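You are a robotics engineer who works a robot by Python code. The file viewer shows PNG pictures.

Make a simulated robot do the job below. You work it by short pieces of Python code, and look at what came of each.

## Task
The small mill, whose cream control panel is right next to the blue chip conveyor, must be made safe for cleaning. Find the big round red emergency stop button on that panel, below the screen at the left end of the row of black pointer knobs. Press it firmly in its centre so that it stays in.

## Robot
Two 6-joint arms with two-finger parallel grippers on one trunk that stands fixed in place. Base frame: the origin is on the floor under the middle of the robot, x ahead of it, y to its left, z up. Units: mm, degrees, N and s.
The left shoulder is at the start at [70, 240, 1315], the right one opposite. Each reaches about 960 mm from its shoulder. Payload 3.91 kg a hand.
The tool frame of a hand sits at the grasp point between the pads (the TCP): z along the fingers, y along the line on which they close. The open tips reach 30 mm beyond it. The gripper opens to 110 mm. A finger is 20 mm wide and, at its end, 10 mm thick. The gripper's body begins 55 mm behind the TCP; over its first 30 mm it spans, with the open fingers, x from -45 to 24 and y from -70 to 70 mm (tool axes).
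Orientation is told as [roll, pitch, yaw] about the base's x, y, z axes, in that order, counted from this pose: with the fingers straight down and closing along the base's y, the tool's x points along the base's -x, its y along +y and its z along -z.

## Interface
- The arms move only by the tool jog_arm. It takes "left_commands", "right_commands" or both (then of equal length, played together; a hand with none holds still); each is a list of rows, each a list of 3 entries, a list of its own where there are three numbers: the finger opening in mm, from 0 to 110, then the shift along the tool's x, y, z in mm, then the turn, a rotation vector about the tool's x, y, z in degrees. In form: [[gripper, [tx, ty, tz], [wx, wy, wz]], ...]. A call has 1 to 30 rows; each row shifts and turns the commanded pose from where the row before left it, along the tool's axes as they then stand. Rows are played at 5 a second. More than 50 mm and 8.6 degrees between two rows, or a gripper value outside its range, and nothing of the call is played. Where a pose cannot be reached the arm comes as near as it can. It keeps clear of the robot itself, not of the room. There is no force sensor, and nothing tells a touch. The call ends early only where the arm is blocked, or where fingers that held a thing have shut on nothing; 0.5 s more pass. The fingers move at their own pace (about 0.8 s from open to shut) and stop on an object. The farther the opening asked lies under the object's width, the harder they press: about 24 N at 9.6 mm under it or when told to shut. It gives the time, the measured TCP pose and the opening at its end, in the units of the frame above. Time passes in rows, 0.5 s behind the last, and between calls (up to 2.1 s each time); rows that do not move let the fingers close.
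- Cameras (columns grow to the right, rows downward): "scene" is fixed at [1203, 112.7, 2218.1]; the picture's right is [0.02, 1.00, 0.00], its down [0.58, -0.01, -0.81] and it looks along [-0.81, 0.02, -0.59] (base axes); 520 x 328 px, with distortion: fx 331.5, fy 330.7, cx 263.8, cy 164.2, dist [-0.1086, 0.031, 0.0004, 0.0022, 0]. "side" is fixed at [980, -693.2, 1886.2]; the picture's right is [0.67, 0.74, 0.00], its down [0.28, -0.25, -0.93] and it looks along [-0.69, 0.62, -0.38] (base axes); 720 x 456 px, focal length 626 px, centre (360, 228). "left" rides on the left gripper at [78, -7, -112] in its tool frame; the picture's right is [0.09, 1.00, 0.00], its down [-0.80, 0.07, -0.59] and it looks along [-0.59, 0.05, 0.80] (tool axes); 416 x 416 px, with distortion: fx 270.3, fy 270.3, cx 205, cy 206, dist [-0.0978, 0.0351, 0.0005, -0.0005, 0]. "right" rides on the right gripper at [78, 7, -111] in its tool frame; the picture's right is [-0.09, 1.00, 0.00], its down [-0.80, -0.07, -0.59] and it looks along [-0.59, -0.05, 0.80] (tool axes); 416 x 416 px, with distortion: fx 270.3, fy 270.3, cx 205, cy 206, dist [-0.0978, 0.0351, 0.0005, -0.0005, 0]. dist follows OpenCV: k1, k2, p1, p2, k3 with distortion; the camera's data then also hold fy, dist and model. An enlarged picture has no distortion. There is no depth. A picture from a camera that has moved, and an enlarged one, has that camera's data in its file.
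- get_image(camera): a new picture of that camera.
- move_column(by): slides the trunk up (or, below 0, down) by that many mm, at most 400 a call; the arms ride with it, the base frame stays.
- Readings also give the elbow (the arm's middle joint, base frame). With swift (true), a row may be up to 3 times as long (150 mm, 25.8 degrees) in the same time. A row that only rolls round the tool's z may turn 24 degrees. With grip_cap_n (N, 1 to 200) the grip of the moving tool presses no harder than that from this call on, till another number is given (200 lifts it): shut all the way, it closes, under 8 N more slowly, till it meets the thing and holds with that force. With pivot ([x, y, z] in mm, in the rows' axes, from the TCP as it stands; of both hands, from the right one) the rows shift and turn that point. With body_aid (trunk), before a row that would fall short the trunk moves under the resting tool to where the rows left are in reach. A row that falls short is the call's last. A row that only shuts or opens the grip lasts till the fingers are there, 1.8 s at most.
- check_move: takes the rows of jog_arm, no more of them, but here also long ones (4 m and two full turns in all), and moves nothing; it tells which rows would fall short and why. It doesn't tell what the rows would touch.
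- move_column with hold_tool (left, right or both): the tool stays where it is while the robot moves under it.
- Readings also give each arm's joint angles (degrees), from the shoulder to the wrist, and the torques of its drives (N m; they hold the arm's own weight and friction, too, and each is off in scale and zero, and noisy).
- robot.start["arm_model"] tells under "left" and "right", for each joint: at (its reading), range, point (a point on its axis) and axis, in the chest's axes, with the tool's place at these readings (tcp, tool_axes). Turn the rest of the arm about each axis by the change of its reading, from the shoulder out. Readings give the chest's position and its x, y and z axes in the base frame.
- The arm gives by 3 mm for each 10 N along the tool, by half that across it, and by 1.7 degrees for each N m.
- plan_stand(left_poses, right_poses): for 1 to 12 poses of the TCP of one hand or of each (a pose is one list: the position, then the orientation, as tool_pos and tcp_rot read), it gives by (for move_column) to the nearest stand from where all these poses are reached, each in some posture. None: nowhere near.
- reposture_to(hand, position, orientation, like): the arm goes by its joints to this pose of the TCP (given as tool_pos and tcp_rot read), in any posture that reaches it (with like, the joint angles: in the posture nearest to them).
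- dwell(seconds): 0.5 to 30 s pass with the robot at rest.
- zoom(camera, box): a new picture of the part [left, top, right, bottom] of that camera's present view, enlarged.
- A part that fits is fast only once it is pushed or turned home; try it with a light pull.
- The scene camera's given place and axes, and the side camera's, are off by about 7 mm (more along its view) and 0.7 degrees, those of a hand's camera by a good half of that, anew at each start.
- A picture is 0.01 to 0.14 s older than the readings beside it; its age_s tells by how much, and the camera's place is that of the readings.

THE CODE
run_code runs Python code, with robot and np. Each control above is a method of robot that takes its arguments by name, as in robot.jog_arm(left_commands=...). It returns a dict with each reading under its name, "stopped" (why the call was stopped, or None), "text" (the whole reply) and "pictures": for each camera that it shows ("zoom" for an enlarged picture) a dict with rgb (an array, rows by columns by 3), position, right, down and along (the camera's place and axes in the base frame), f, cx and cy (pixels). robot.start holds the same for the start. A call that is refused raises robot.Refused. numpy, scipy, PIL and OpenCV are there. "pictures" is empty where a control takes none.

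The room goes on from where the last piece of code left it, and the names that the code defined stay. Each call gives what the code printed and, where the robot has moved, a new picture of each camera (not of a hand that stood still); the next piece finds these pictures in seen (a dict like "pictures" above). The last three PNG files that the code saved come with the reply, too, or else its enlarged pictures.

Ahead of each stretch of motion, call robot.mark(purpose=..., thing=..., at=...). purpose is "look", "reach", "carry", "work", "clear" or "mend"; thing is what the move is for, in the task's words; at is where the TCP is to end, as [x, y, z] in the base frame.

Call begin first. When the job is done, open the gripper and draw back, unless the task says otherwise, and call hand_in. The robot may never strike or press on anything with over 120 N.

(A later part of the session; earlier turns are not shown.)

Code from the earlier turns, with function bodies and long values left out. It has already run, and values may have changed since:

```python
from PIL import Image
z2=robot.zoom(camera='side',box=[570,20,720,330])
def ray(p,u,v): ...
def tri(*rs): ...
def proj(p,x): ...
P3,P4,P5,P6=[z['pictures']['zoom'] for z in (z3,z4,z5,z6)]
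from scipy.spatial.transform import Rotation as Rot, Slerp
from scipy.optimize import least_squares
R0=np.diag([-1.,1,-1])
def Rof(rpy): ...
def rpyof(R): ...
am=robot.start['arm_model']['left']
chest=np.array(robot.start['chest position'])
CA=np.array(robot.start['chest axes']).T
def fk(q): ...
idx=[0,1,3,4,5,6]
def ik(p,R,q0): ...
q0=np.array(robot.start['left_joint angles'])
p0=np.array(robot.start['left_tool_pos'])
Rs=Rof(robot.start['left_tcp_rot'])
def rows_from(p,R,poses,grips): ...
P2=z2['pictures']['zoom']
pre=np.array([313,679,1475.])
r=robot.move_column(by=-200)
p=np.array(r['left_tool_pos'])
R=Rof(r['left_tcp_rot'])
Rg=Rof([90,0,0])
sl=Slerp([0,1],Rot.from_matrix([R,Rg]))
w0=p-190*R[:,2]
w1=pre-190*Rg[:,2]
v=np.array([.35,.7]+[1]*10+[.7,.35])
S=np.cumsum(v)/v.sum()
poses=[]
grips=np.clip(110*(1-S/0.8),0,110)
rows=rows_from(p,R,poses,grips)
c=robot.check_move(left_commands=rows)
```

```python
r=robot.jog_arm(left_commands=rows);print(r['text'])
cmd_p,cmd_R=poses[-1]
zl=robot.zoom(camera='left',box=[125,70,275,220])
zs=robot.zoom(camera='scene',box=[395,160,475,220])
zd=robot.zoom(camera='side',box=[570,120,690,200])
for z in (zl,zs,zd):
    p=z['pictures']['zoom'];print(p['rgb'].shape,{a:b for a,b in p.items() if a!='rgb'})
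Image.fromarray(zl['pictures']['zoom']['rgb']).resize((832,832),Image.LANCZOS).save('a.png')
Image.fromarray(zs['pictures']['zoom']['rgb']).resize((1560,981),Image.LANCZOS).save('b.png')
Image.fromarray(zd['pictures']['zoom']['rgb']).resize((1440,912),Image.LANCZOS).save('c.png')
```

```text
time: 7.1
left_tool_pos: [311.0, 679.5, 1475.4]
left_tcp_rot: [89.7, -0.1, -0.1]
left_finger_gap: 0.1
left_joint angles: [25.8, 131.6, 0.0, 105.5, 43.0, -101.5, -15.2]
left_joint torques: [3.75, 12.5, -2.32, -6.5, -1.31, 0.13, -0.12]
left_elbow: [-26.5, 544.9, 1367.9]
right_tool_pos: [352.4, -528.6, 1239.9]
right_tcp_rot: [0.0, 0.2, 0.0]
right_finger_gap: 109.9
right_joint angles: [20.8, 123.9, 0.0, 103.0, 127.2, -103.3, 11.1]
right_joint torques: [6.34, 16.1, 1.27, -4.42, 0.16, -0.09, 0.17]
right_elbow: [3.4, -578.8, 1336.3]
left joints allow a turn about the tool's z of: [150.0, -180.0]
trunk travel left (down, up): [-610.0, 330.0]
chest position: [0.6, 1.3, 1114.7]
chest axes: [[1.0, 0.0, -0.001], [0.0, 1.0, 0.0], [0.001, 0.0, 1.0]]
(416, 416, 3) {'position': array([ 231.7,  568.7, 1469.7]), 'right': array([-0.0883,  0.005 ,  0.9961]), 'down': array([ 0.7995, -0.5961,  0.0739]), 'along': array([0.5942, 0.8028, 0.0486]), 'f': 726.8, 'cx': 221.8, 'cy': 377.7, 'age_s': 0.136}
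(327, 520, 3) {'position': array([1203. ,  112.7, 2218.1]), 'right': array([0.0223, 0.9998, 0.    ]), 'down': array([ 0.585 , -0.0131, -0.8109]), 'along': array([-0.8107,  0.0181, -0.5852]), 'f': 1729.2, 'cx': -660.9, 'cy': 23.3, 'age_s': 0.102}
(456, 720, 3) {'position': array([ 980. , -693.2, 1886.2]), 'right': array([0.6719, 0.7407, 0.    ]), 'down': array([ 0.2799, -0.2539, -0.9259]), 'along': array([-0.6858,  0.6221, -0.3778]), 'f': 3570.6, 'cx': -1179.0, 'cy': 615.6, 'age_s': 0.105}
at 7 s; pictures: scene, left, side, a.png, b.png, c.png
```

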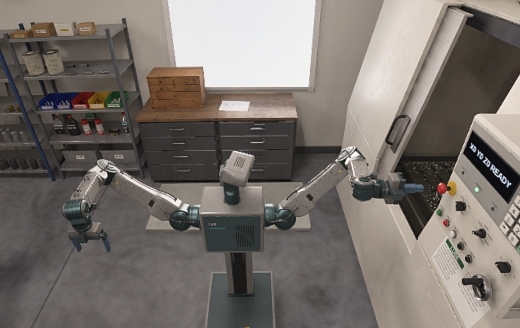

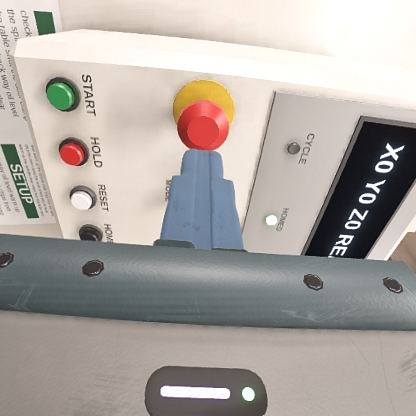

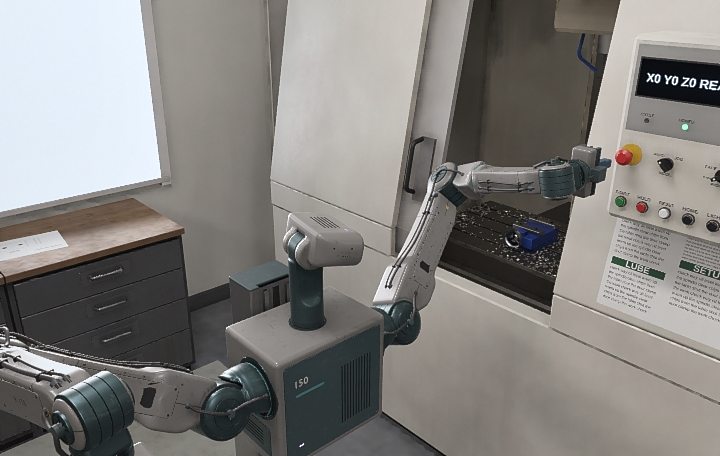

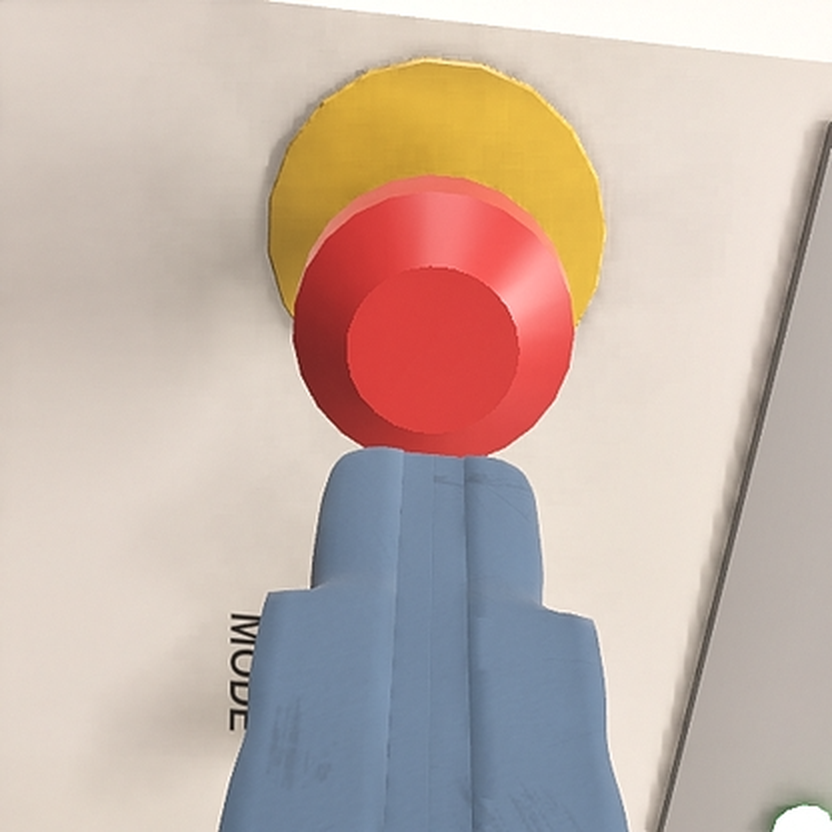

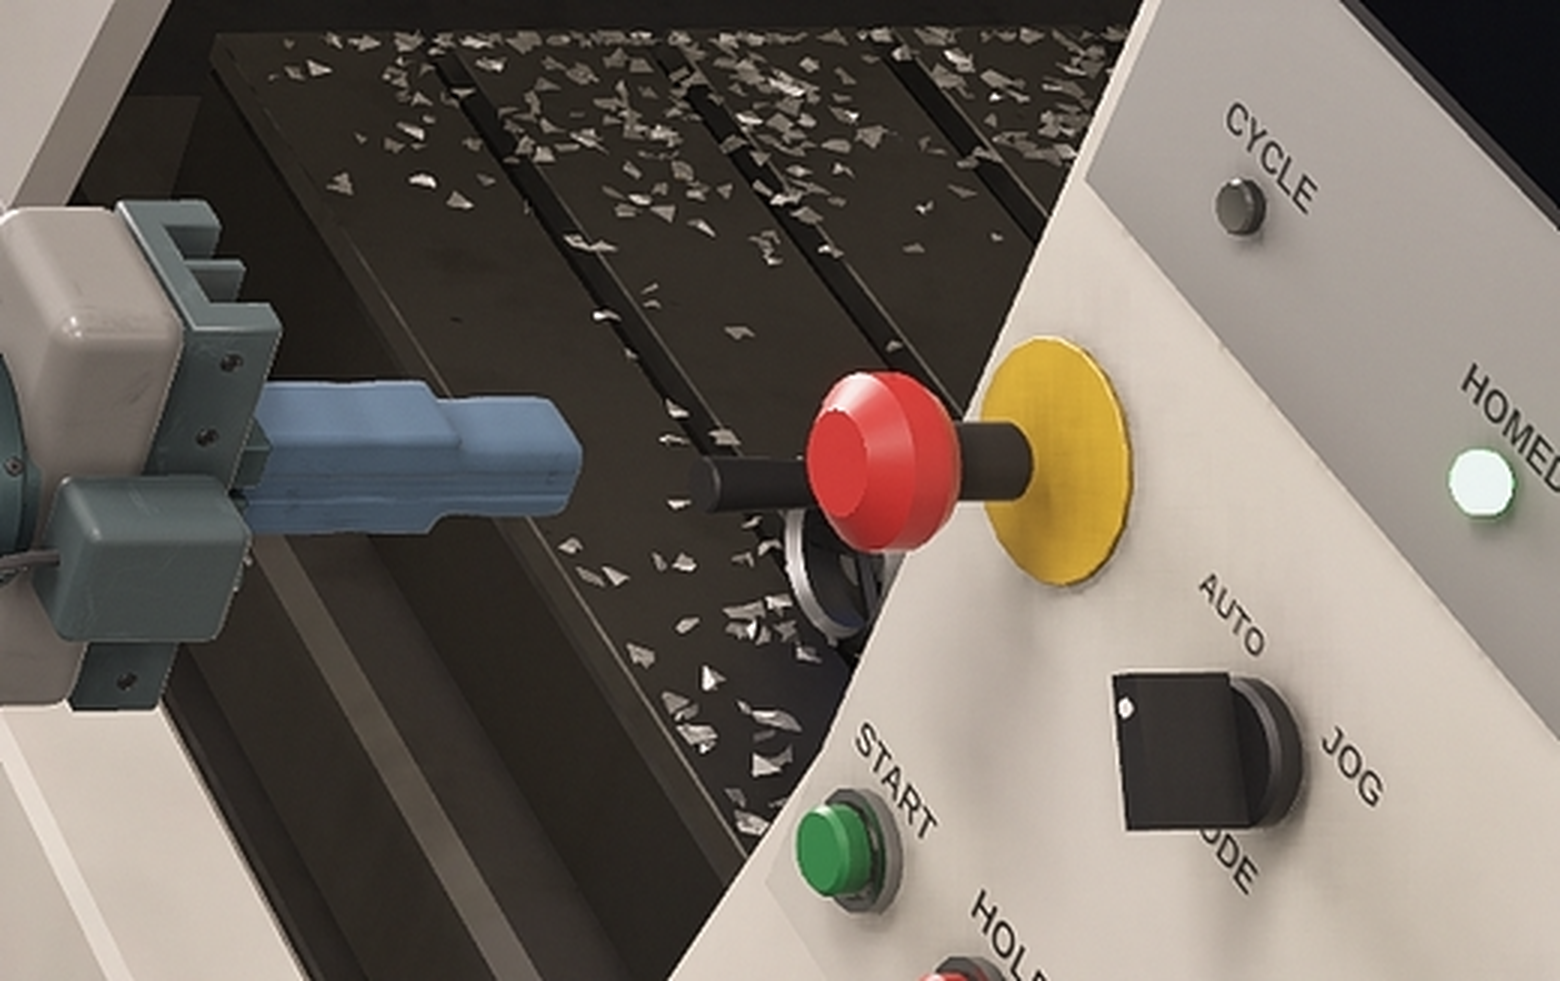

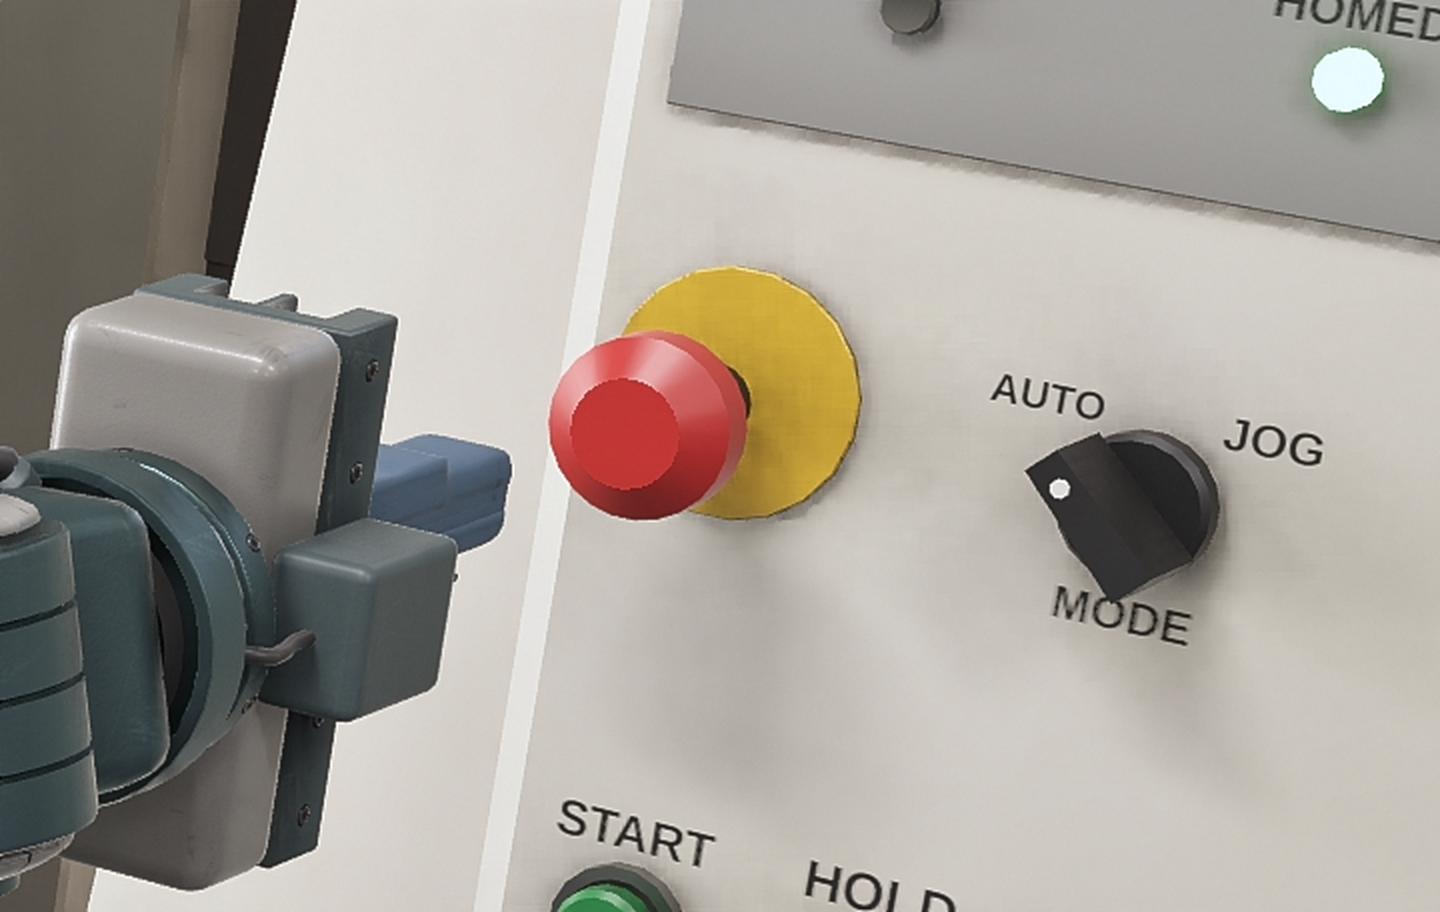

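```python
PL,PS,PD=[z['pictures']['zoom'] for z in (zl,zs,zd)]
p=np.array(r['left_tool_pos']);R=Rof(r['left_tcp_rot'])
tip=p+30*R[:,2]
print('tip',tip)
print('L edge pred',2*proj(PL,tip+10*R[:,0]),'obs 434,455')
print('S tip pred',3*proj(PS,tip),[ (3*proj(PS,tip+a*R[:,0]+b*R[:,1])).round() for a,b in [(10,10),(-10,10),(-10,-10)]])
print('D tip pred',2*proj(PD,tip),[ (2*proj(PD,tip+a*R[:,0]+b*R[:,1])).round() for a,b in [(10,10),(-10,10),(-10,-10)]])
cap,_=tri(ray(PS,837/3,462/3),ray(PD,624/2,433/2))
tp,_=tri(ray(PS,558/3,456/3),ray(PD,467/2,484/2))
print(cap,tp,cap-tp, tip+cap-tp)
for nm,uv,ys in [('cap',(433,350),(765,769,773)),('yellow',(436,229),(813,817,821))]:
    o,d=ray(PL,uv[0]/2,uv[1]/2)
    for y in ys: print(nm,o+d*(y-o[1])/d[1])
o,d=ray(PL,217,227.5);print('tip edge',o+d*(tip[1]-1-o[1])/d[1],tip+10*R[:,0])
# size of flat face
def ang(P,a,b): return np.arccos(ray(P,*a)[1]@ray(P,*b)[1])
Dm=ang(PD,(626/2,378/2),(622/2,489/2))*np.linalg.norm(cap-PD['position'])/np.cos(np.radians(14.7));print('flat dia',Dm)
print('range from L', 22/ang(PL,(347/2,347/2),(519/2,353/2)), np.linalg.norm(np.array([313,769,1475])-PL['position']))
```

```text
tip [ 311.05263329  709.4995426  1475.24292132]
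L edge pred [444.39171286 491.20664881] obs 434,455
S tip pred [577.70877451 392.95546676] [array([572., 330.]), array([610., 387.]), array([583., 456.])]
D tip pred [473.77323011 448.80048487] [array([436., 393.]), array([527., 412.]), array([512., 505.])]
[ 319.05672916  766.90323012 1466.0414619 ] [ 316.11092806  704.67705278 1466.38164147] [ 2.9458011  62.22617733 -0.34017958] [ 313.99843439  771.72571993 1474.90274174]
cap [ 307.03213563  765.         1473.89860987]
cap [ 308.5671766   769.         1473.98416484]
cap [ 310.10221757  773.         1474.0697198 ]
yellow [ 304.88006147  813.         1473.68839992]
yellow [ 306.07826141  817.         1473.75370323]
yellow [ 307.27646135  821.         1473.81900655]
tip edge [ 296.55417897  708.4995426  1473.73857526] [ 301.05266375  709.51699585 1475.22546804]
flat dia 24.28948171449092
range from L 193.127319797864 216.2356816068985
at 7 s; pictures: none, as the robot has not moved
```

```python
r_pre=r
robot.mark(purpose='work',thing='red emergency stop button',at=[314,761,1475])
steps=[(-0.8,14),(-1.2,20),(-0.8,14),(0,8),(0,5),(0,4),(0,4),(0,4),(0,4),(0,3),(0,2)]
rows=[[0,[a,0,b],[0,0,0]] for a,b in steps]
print(sum(b for a,b in steps))
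r=robot.jog_arm(left_commands=rows);print(r['text'])
def shots():
    zl=robot.zoom(camera='left',box=[125,70,275,220])
    zs=robot.zoom(camera='scene',box=[395,160,475,220])
    zd=robot.zoom(camera='side',box=[570,40,720,230])
    Image.fromarray(zl['pictures']['zoom']['rgb']).resize((832,832),Image.LANCZOS).save('a.png')
    Image.fromarray(zs['pictures']['zoom']['rgb']).resize((1560,981),Image.LANCZOS).save('b.png')
    Image.fromarray(zd['pictures']['zoom']['rgb']).resize((1440,912),Image.LANCZOS).save('c.png')
    return zl,zs,zd
s2=shots()
```

```text
82
time: 9.5
left_tool_pos: [313.4, 749.4, 1474.9]
left_tcp_rot: [89.6, -0.1, 0.0]
left_finger_gap: 0.1
left_joint angles: [27.2, 122.8, 0.0, 96.9, 33.6, -96.0, -23.4]
left_joint torques: [5.5, 15.02, -2.34, -12.17, -3.11, 1.72, -0.13]
left_elbow: [-14.7, 584.2, 1322.5]
right_tool_pos: [353.1, -534.3, 1238.1]
right_tcp_rot: [0.3, 0.1, 0.0]
right_finger_gap: 109.9
right_joint angles: [20.8, 123.9, 0.0, 102.9, 127.2, -103.3, 11.0]
right_joint torques: [5.76, 16.35, 1.12, -4.49, 0.27, -0.04, 0.15]
right_elbow: [6.1, -580.7, 1337.0]
left joints allow a turn about the tool's z of: [140.0, -190.0]
trunk travel left (down, up): [-610.0, 330.0]
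chest position: [0.9, -4.8, 1114.6]
chest axes: [[1.0, -0.0002, -0.001], [0.0002, 1.0, 0.0041], [0.001, -0.0041, 1.0]]
at 10 s; pictures: scene, right, left, side, a.png, b.png, c.png
```

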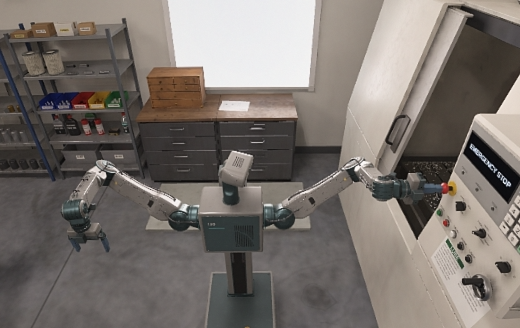

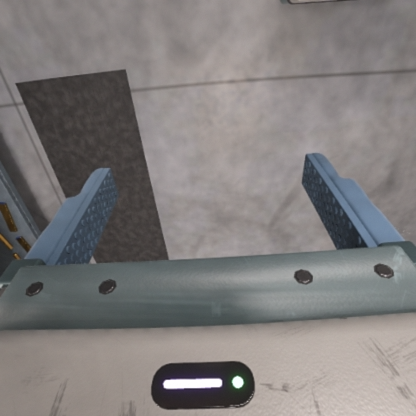

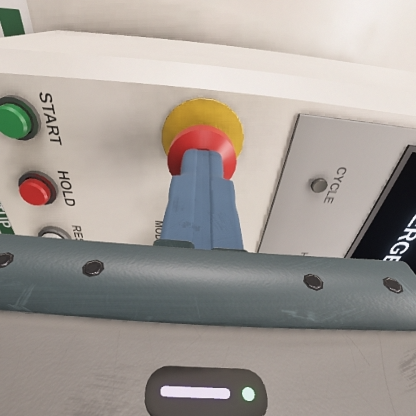

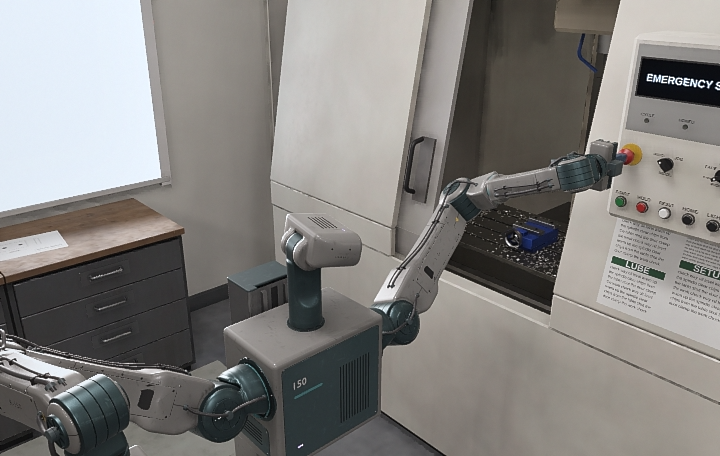

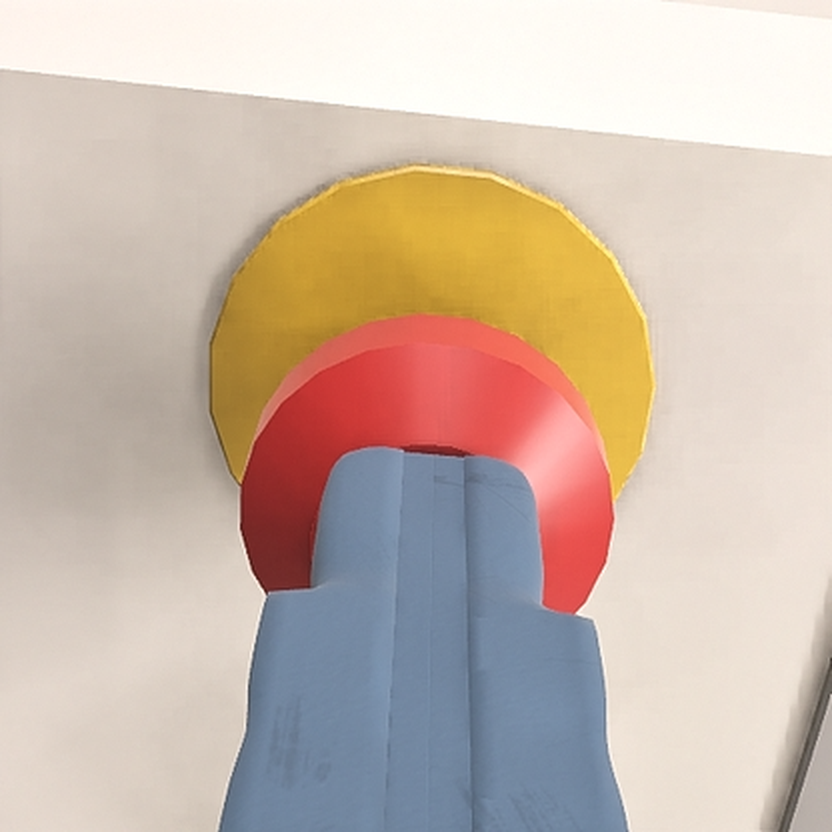

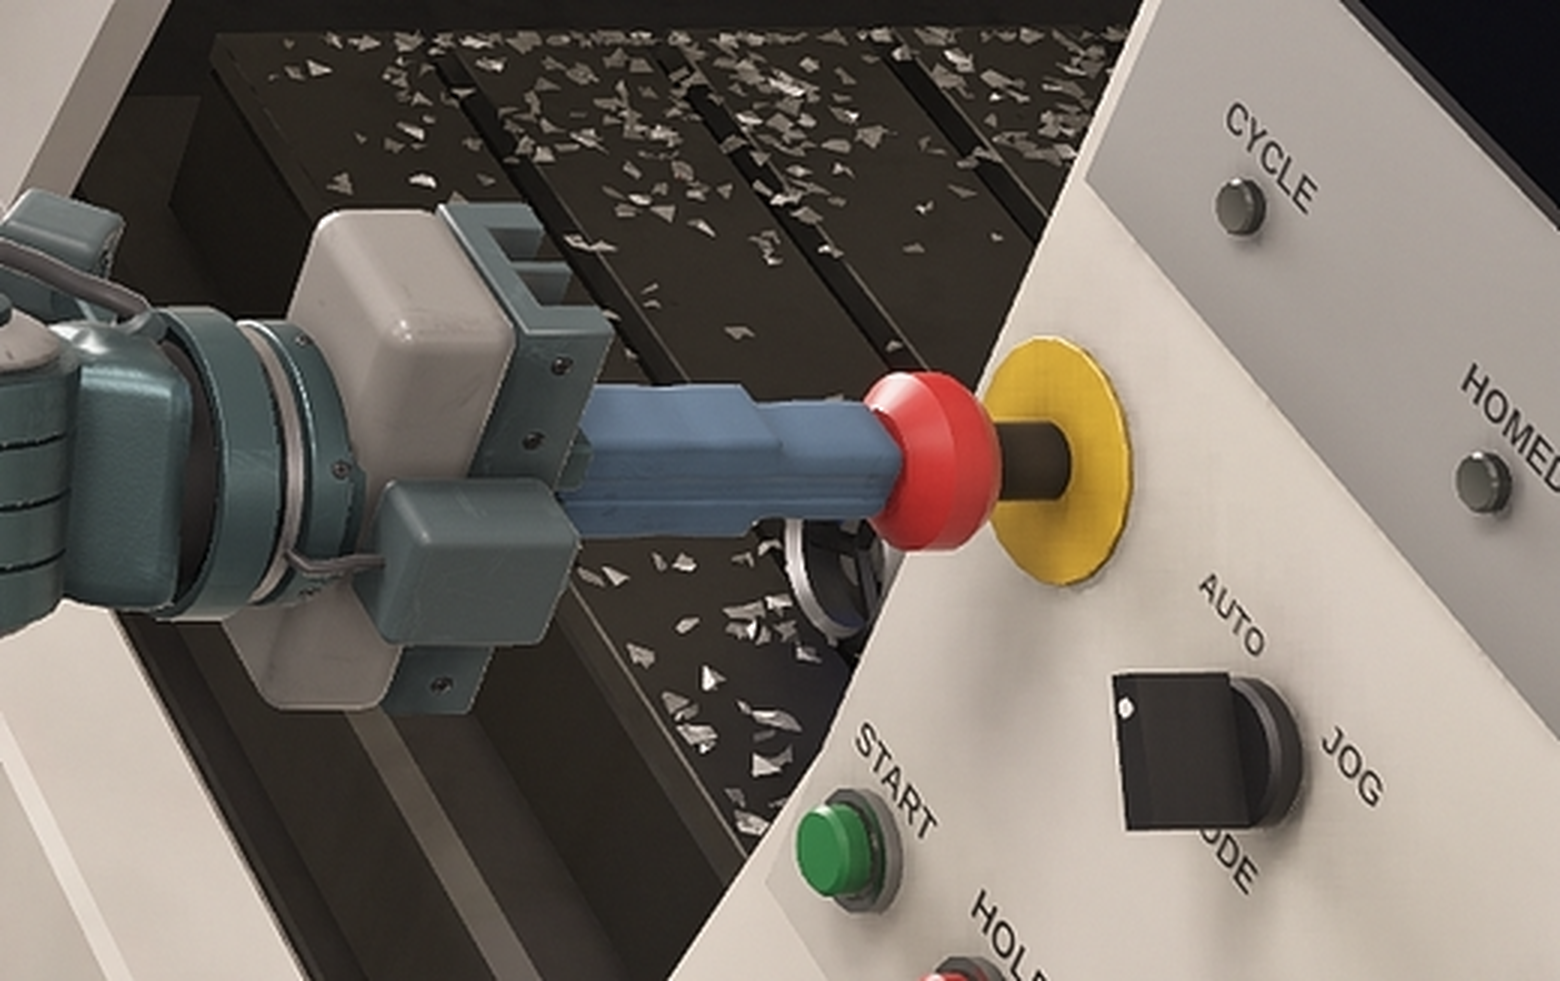

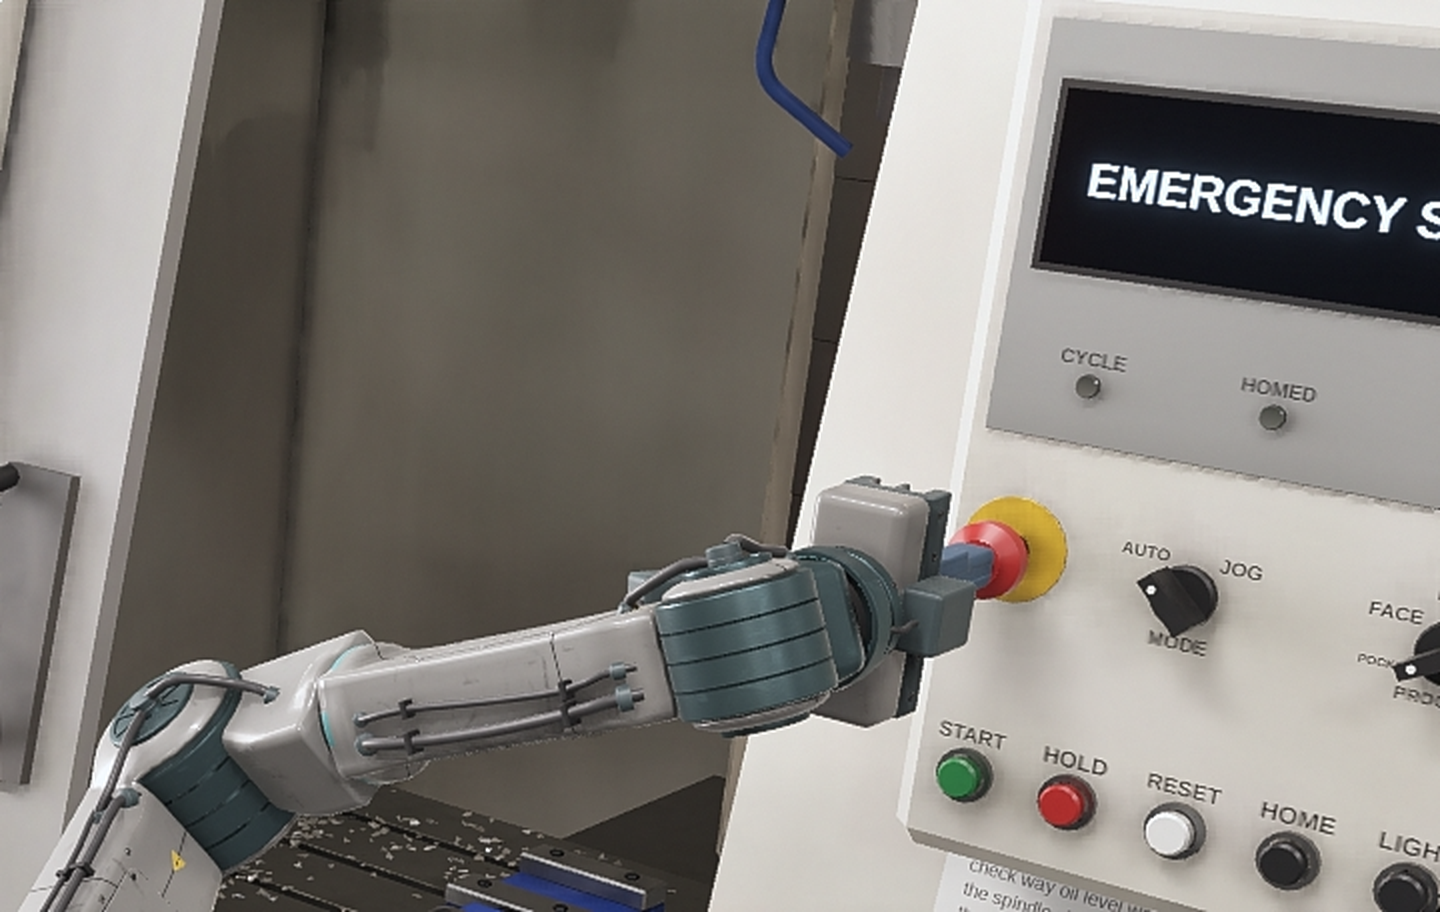

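```python
rows=[[g,[0,0,-d],[0,0,0]] for g,d in [(0,10),(0,20),(30,28),(70,28),(110,22),(110,12)]]
c=robot.check_move(left_commands=rows);print(c['text'])
if 'every row is in reach' in c['text']:
    robot.mark(purpose='clear',thing='red emergency stop button',at=[314,641,1475])
    r=robot.jog_arm(left_commands=rows);print(r['text'])
    s3=shots()
    for nm,z in (('before',zs),('pressed',s2[1]),('after',s3[1])):
        im=z['pictures']['zoom']['rgb'].astype(int)[140:170]
        m=(im[...,0]>130)&(im[...,0]>1.7*im[...,1])&(im[...,0]>1.7*im[...,2])
        print(nm,np.where(m.any(0))[0][[0,-1]])
```

```text
every row is in reach
time: 11.3
left_tool_pos: [314.6, 639.8, 1474.5]
left_tcp_rot: [89.7, 0.1, 0.1]
left_finger_gap: 109.7
left_joint angles: [23.8, 137.8, 0.0, 108.6, 49.5, -102.4, -9.8]
left_joint torques: [2.4, 11.29, -1.76, -7.11, -1.34, -0.04, -0.03]
left_elbow: [-35.7, 516.0, 1401.0]
right_tool_pos: [353.5, -530.2, 1238.3]
right_tcp_rot: [0.0, 0.1, 0.0]
right_finger_gap: 109.9
right_joint angles: [20.8, 123.9, 0.0, 103.0, 127.2, -103.3, 11.1]
right_joint torques: [6.5, 15.65, 1.03, -4.49, 0.19, -0.15, 0.17]
right_elbow: [9.1, -582.1, 1337.4]
left joints allow a turn about the tool's z of: [160.0, -180.0]
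trunk travel left (down, up): [-610.0, 330.0]
chest position: [0.5, -1.6, 1114.6]
chest axes: [[1.0, 0.0, -0.001], [0.0, 1.0, 0.0003], [0.001, -0.0003, 1.0]]
before [269 319]
pressed [295 332]
after [282 332]
at 11 s; pictures: scene, right, left, side, a.png, b.png, c.png
```

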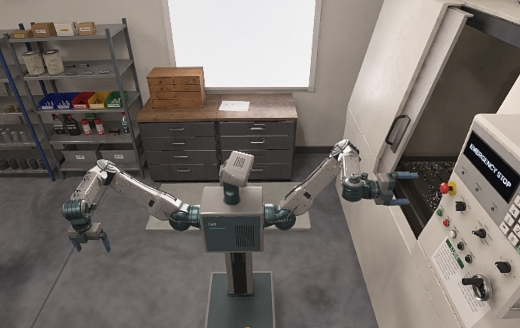

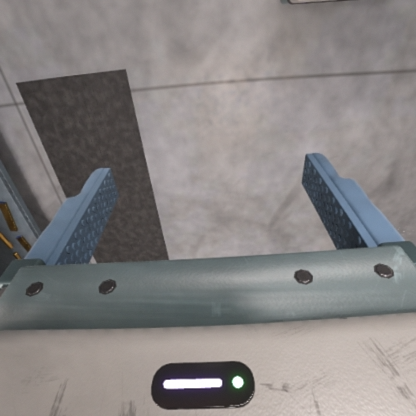

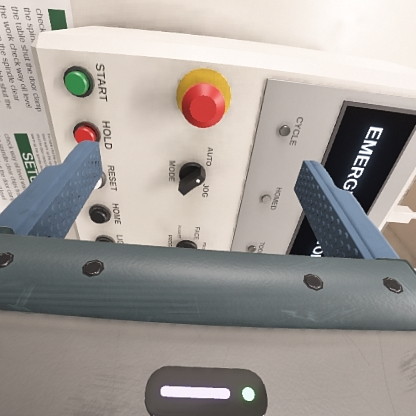

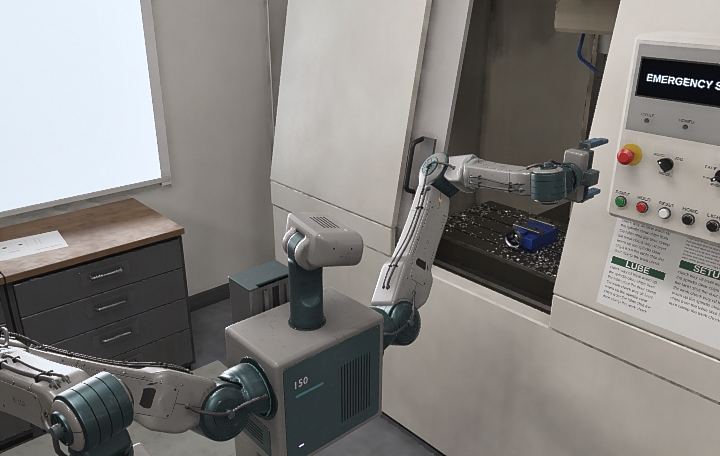

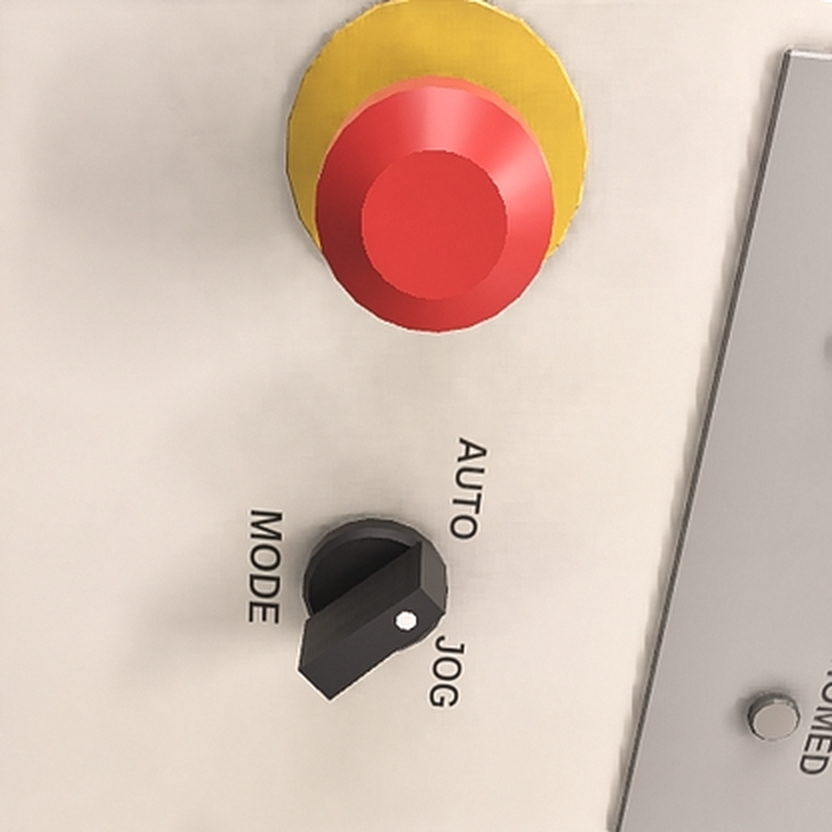

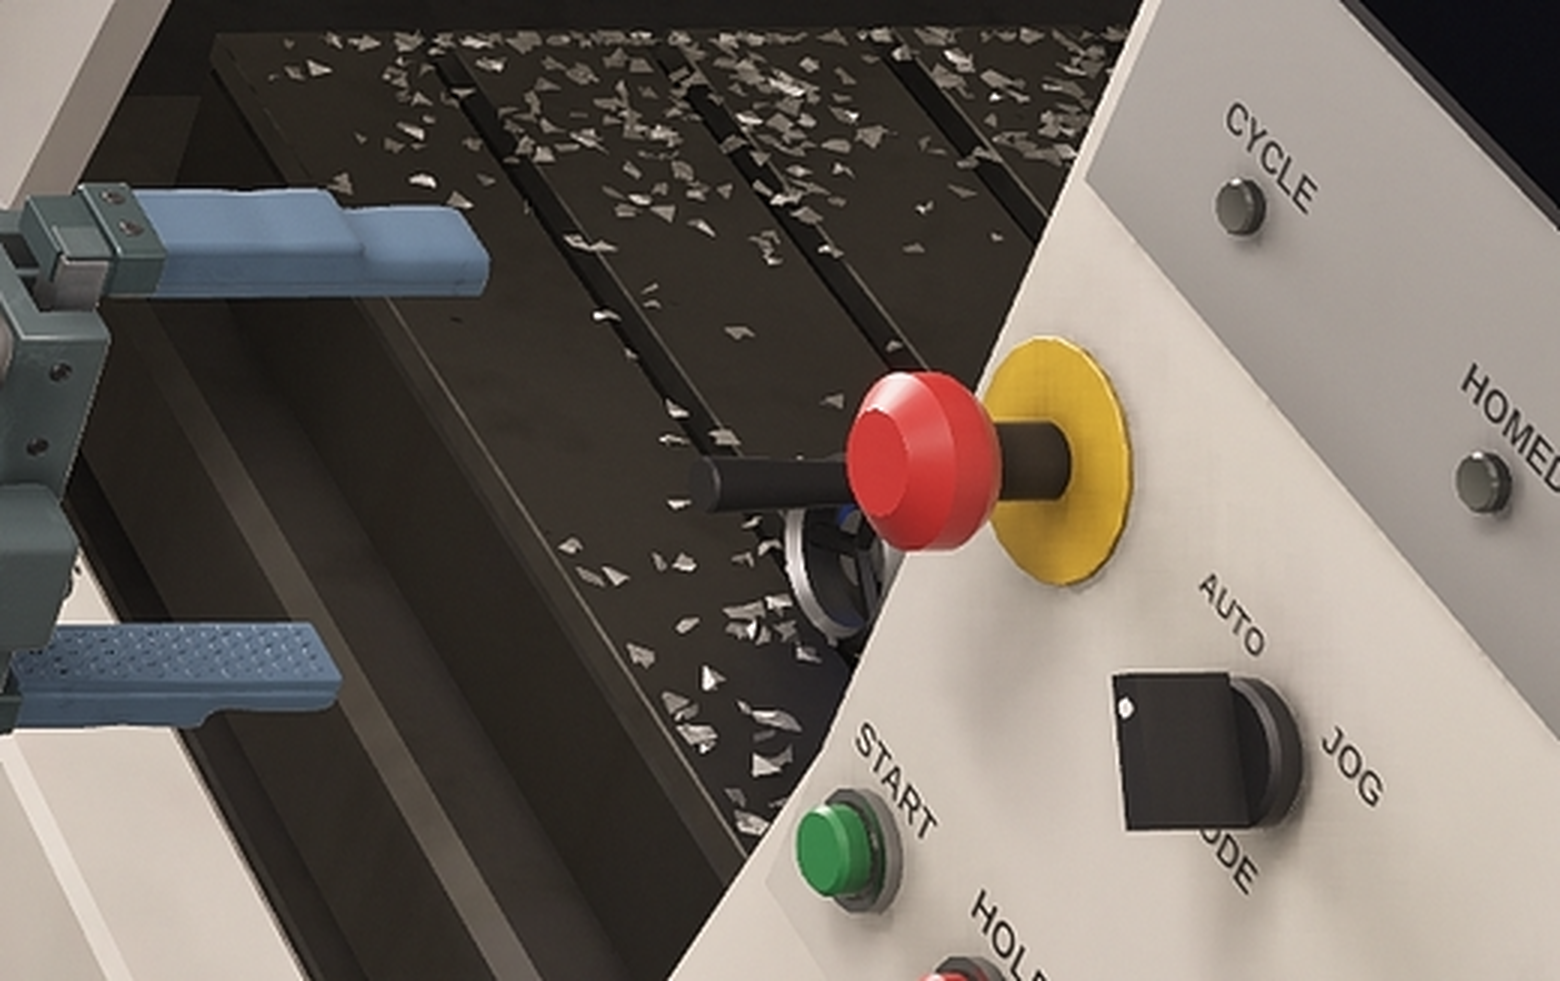

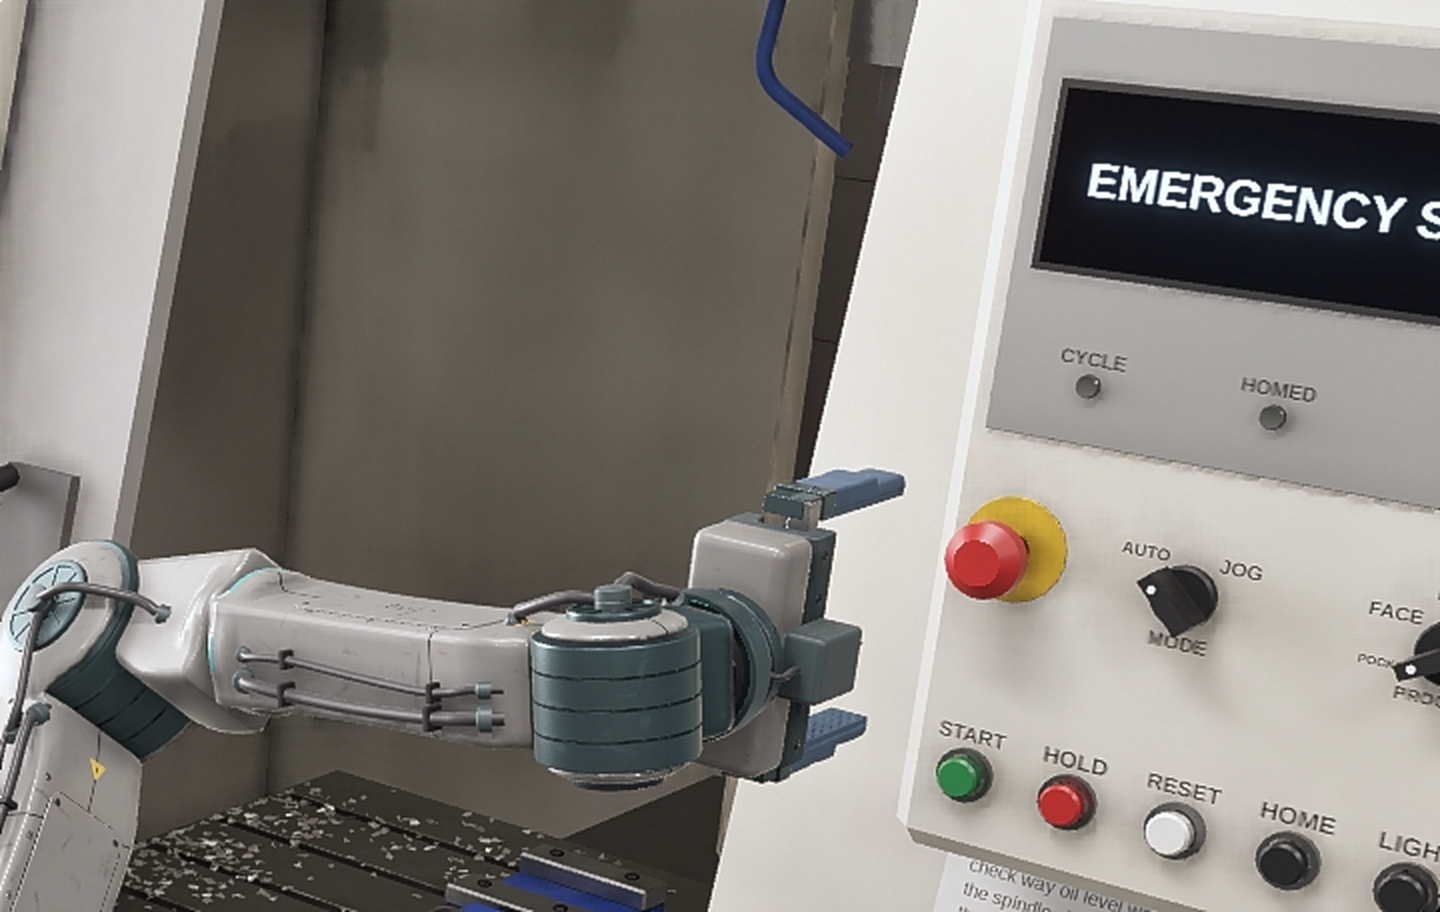

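Request:
hand_in()

```text
Handed in.
```

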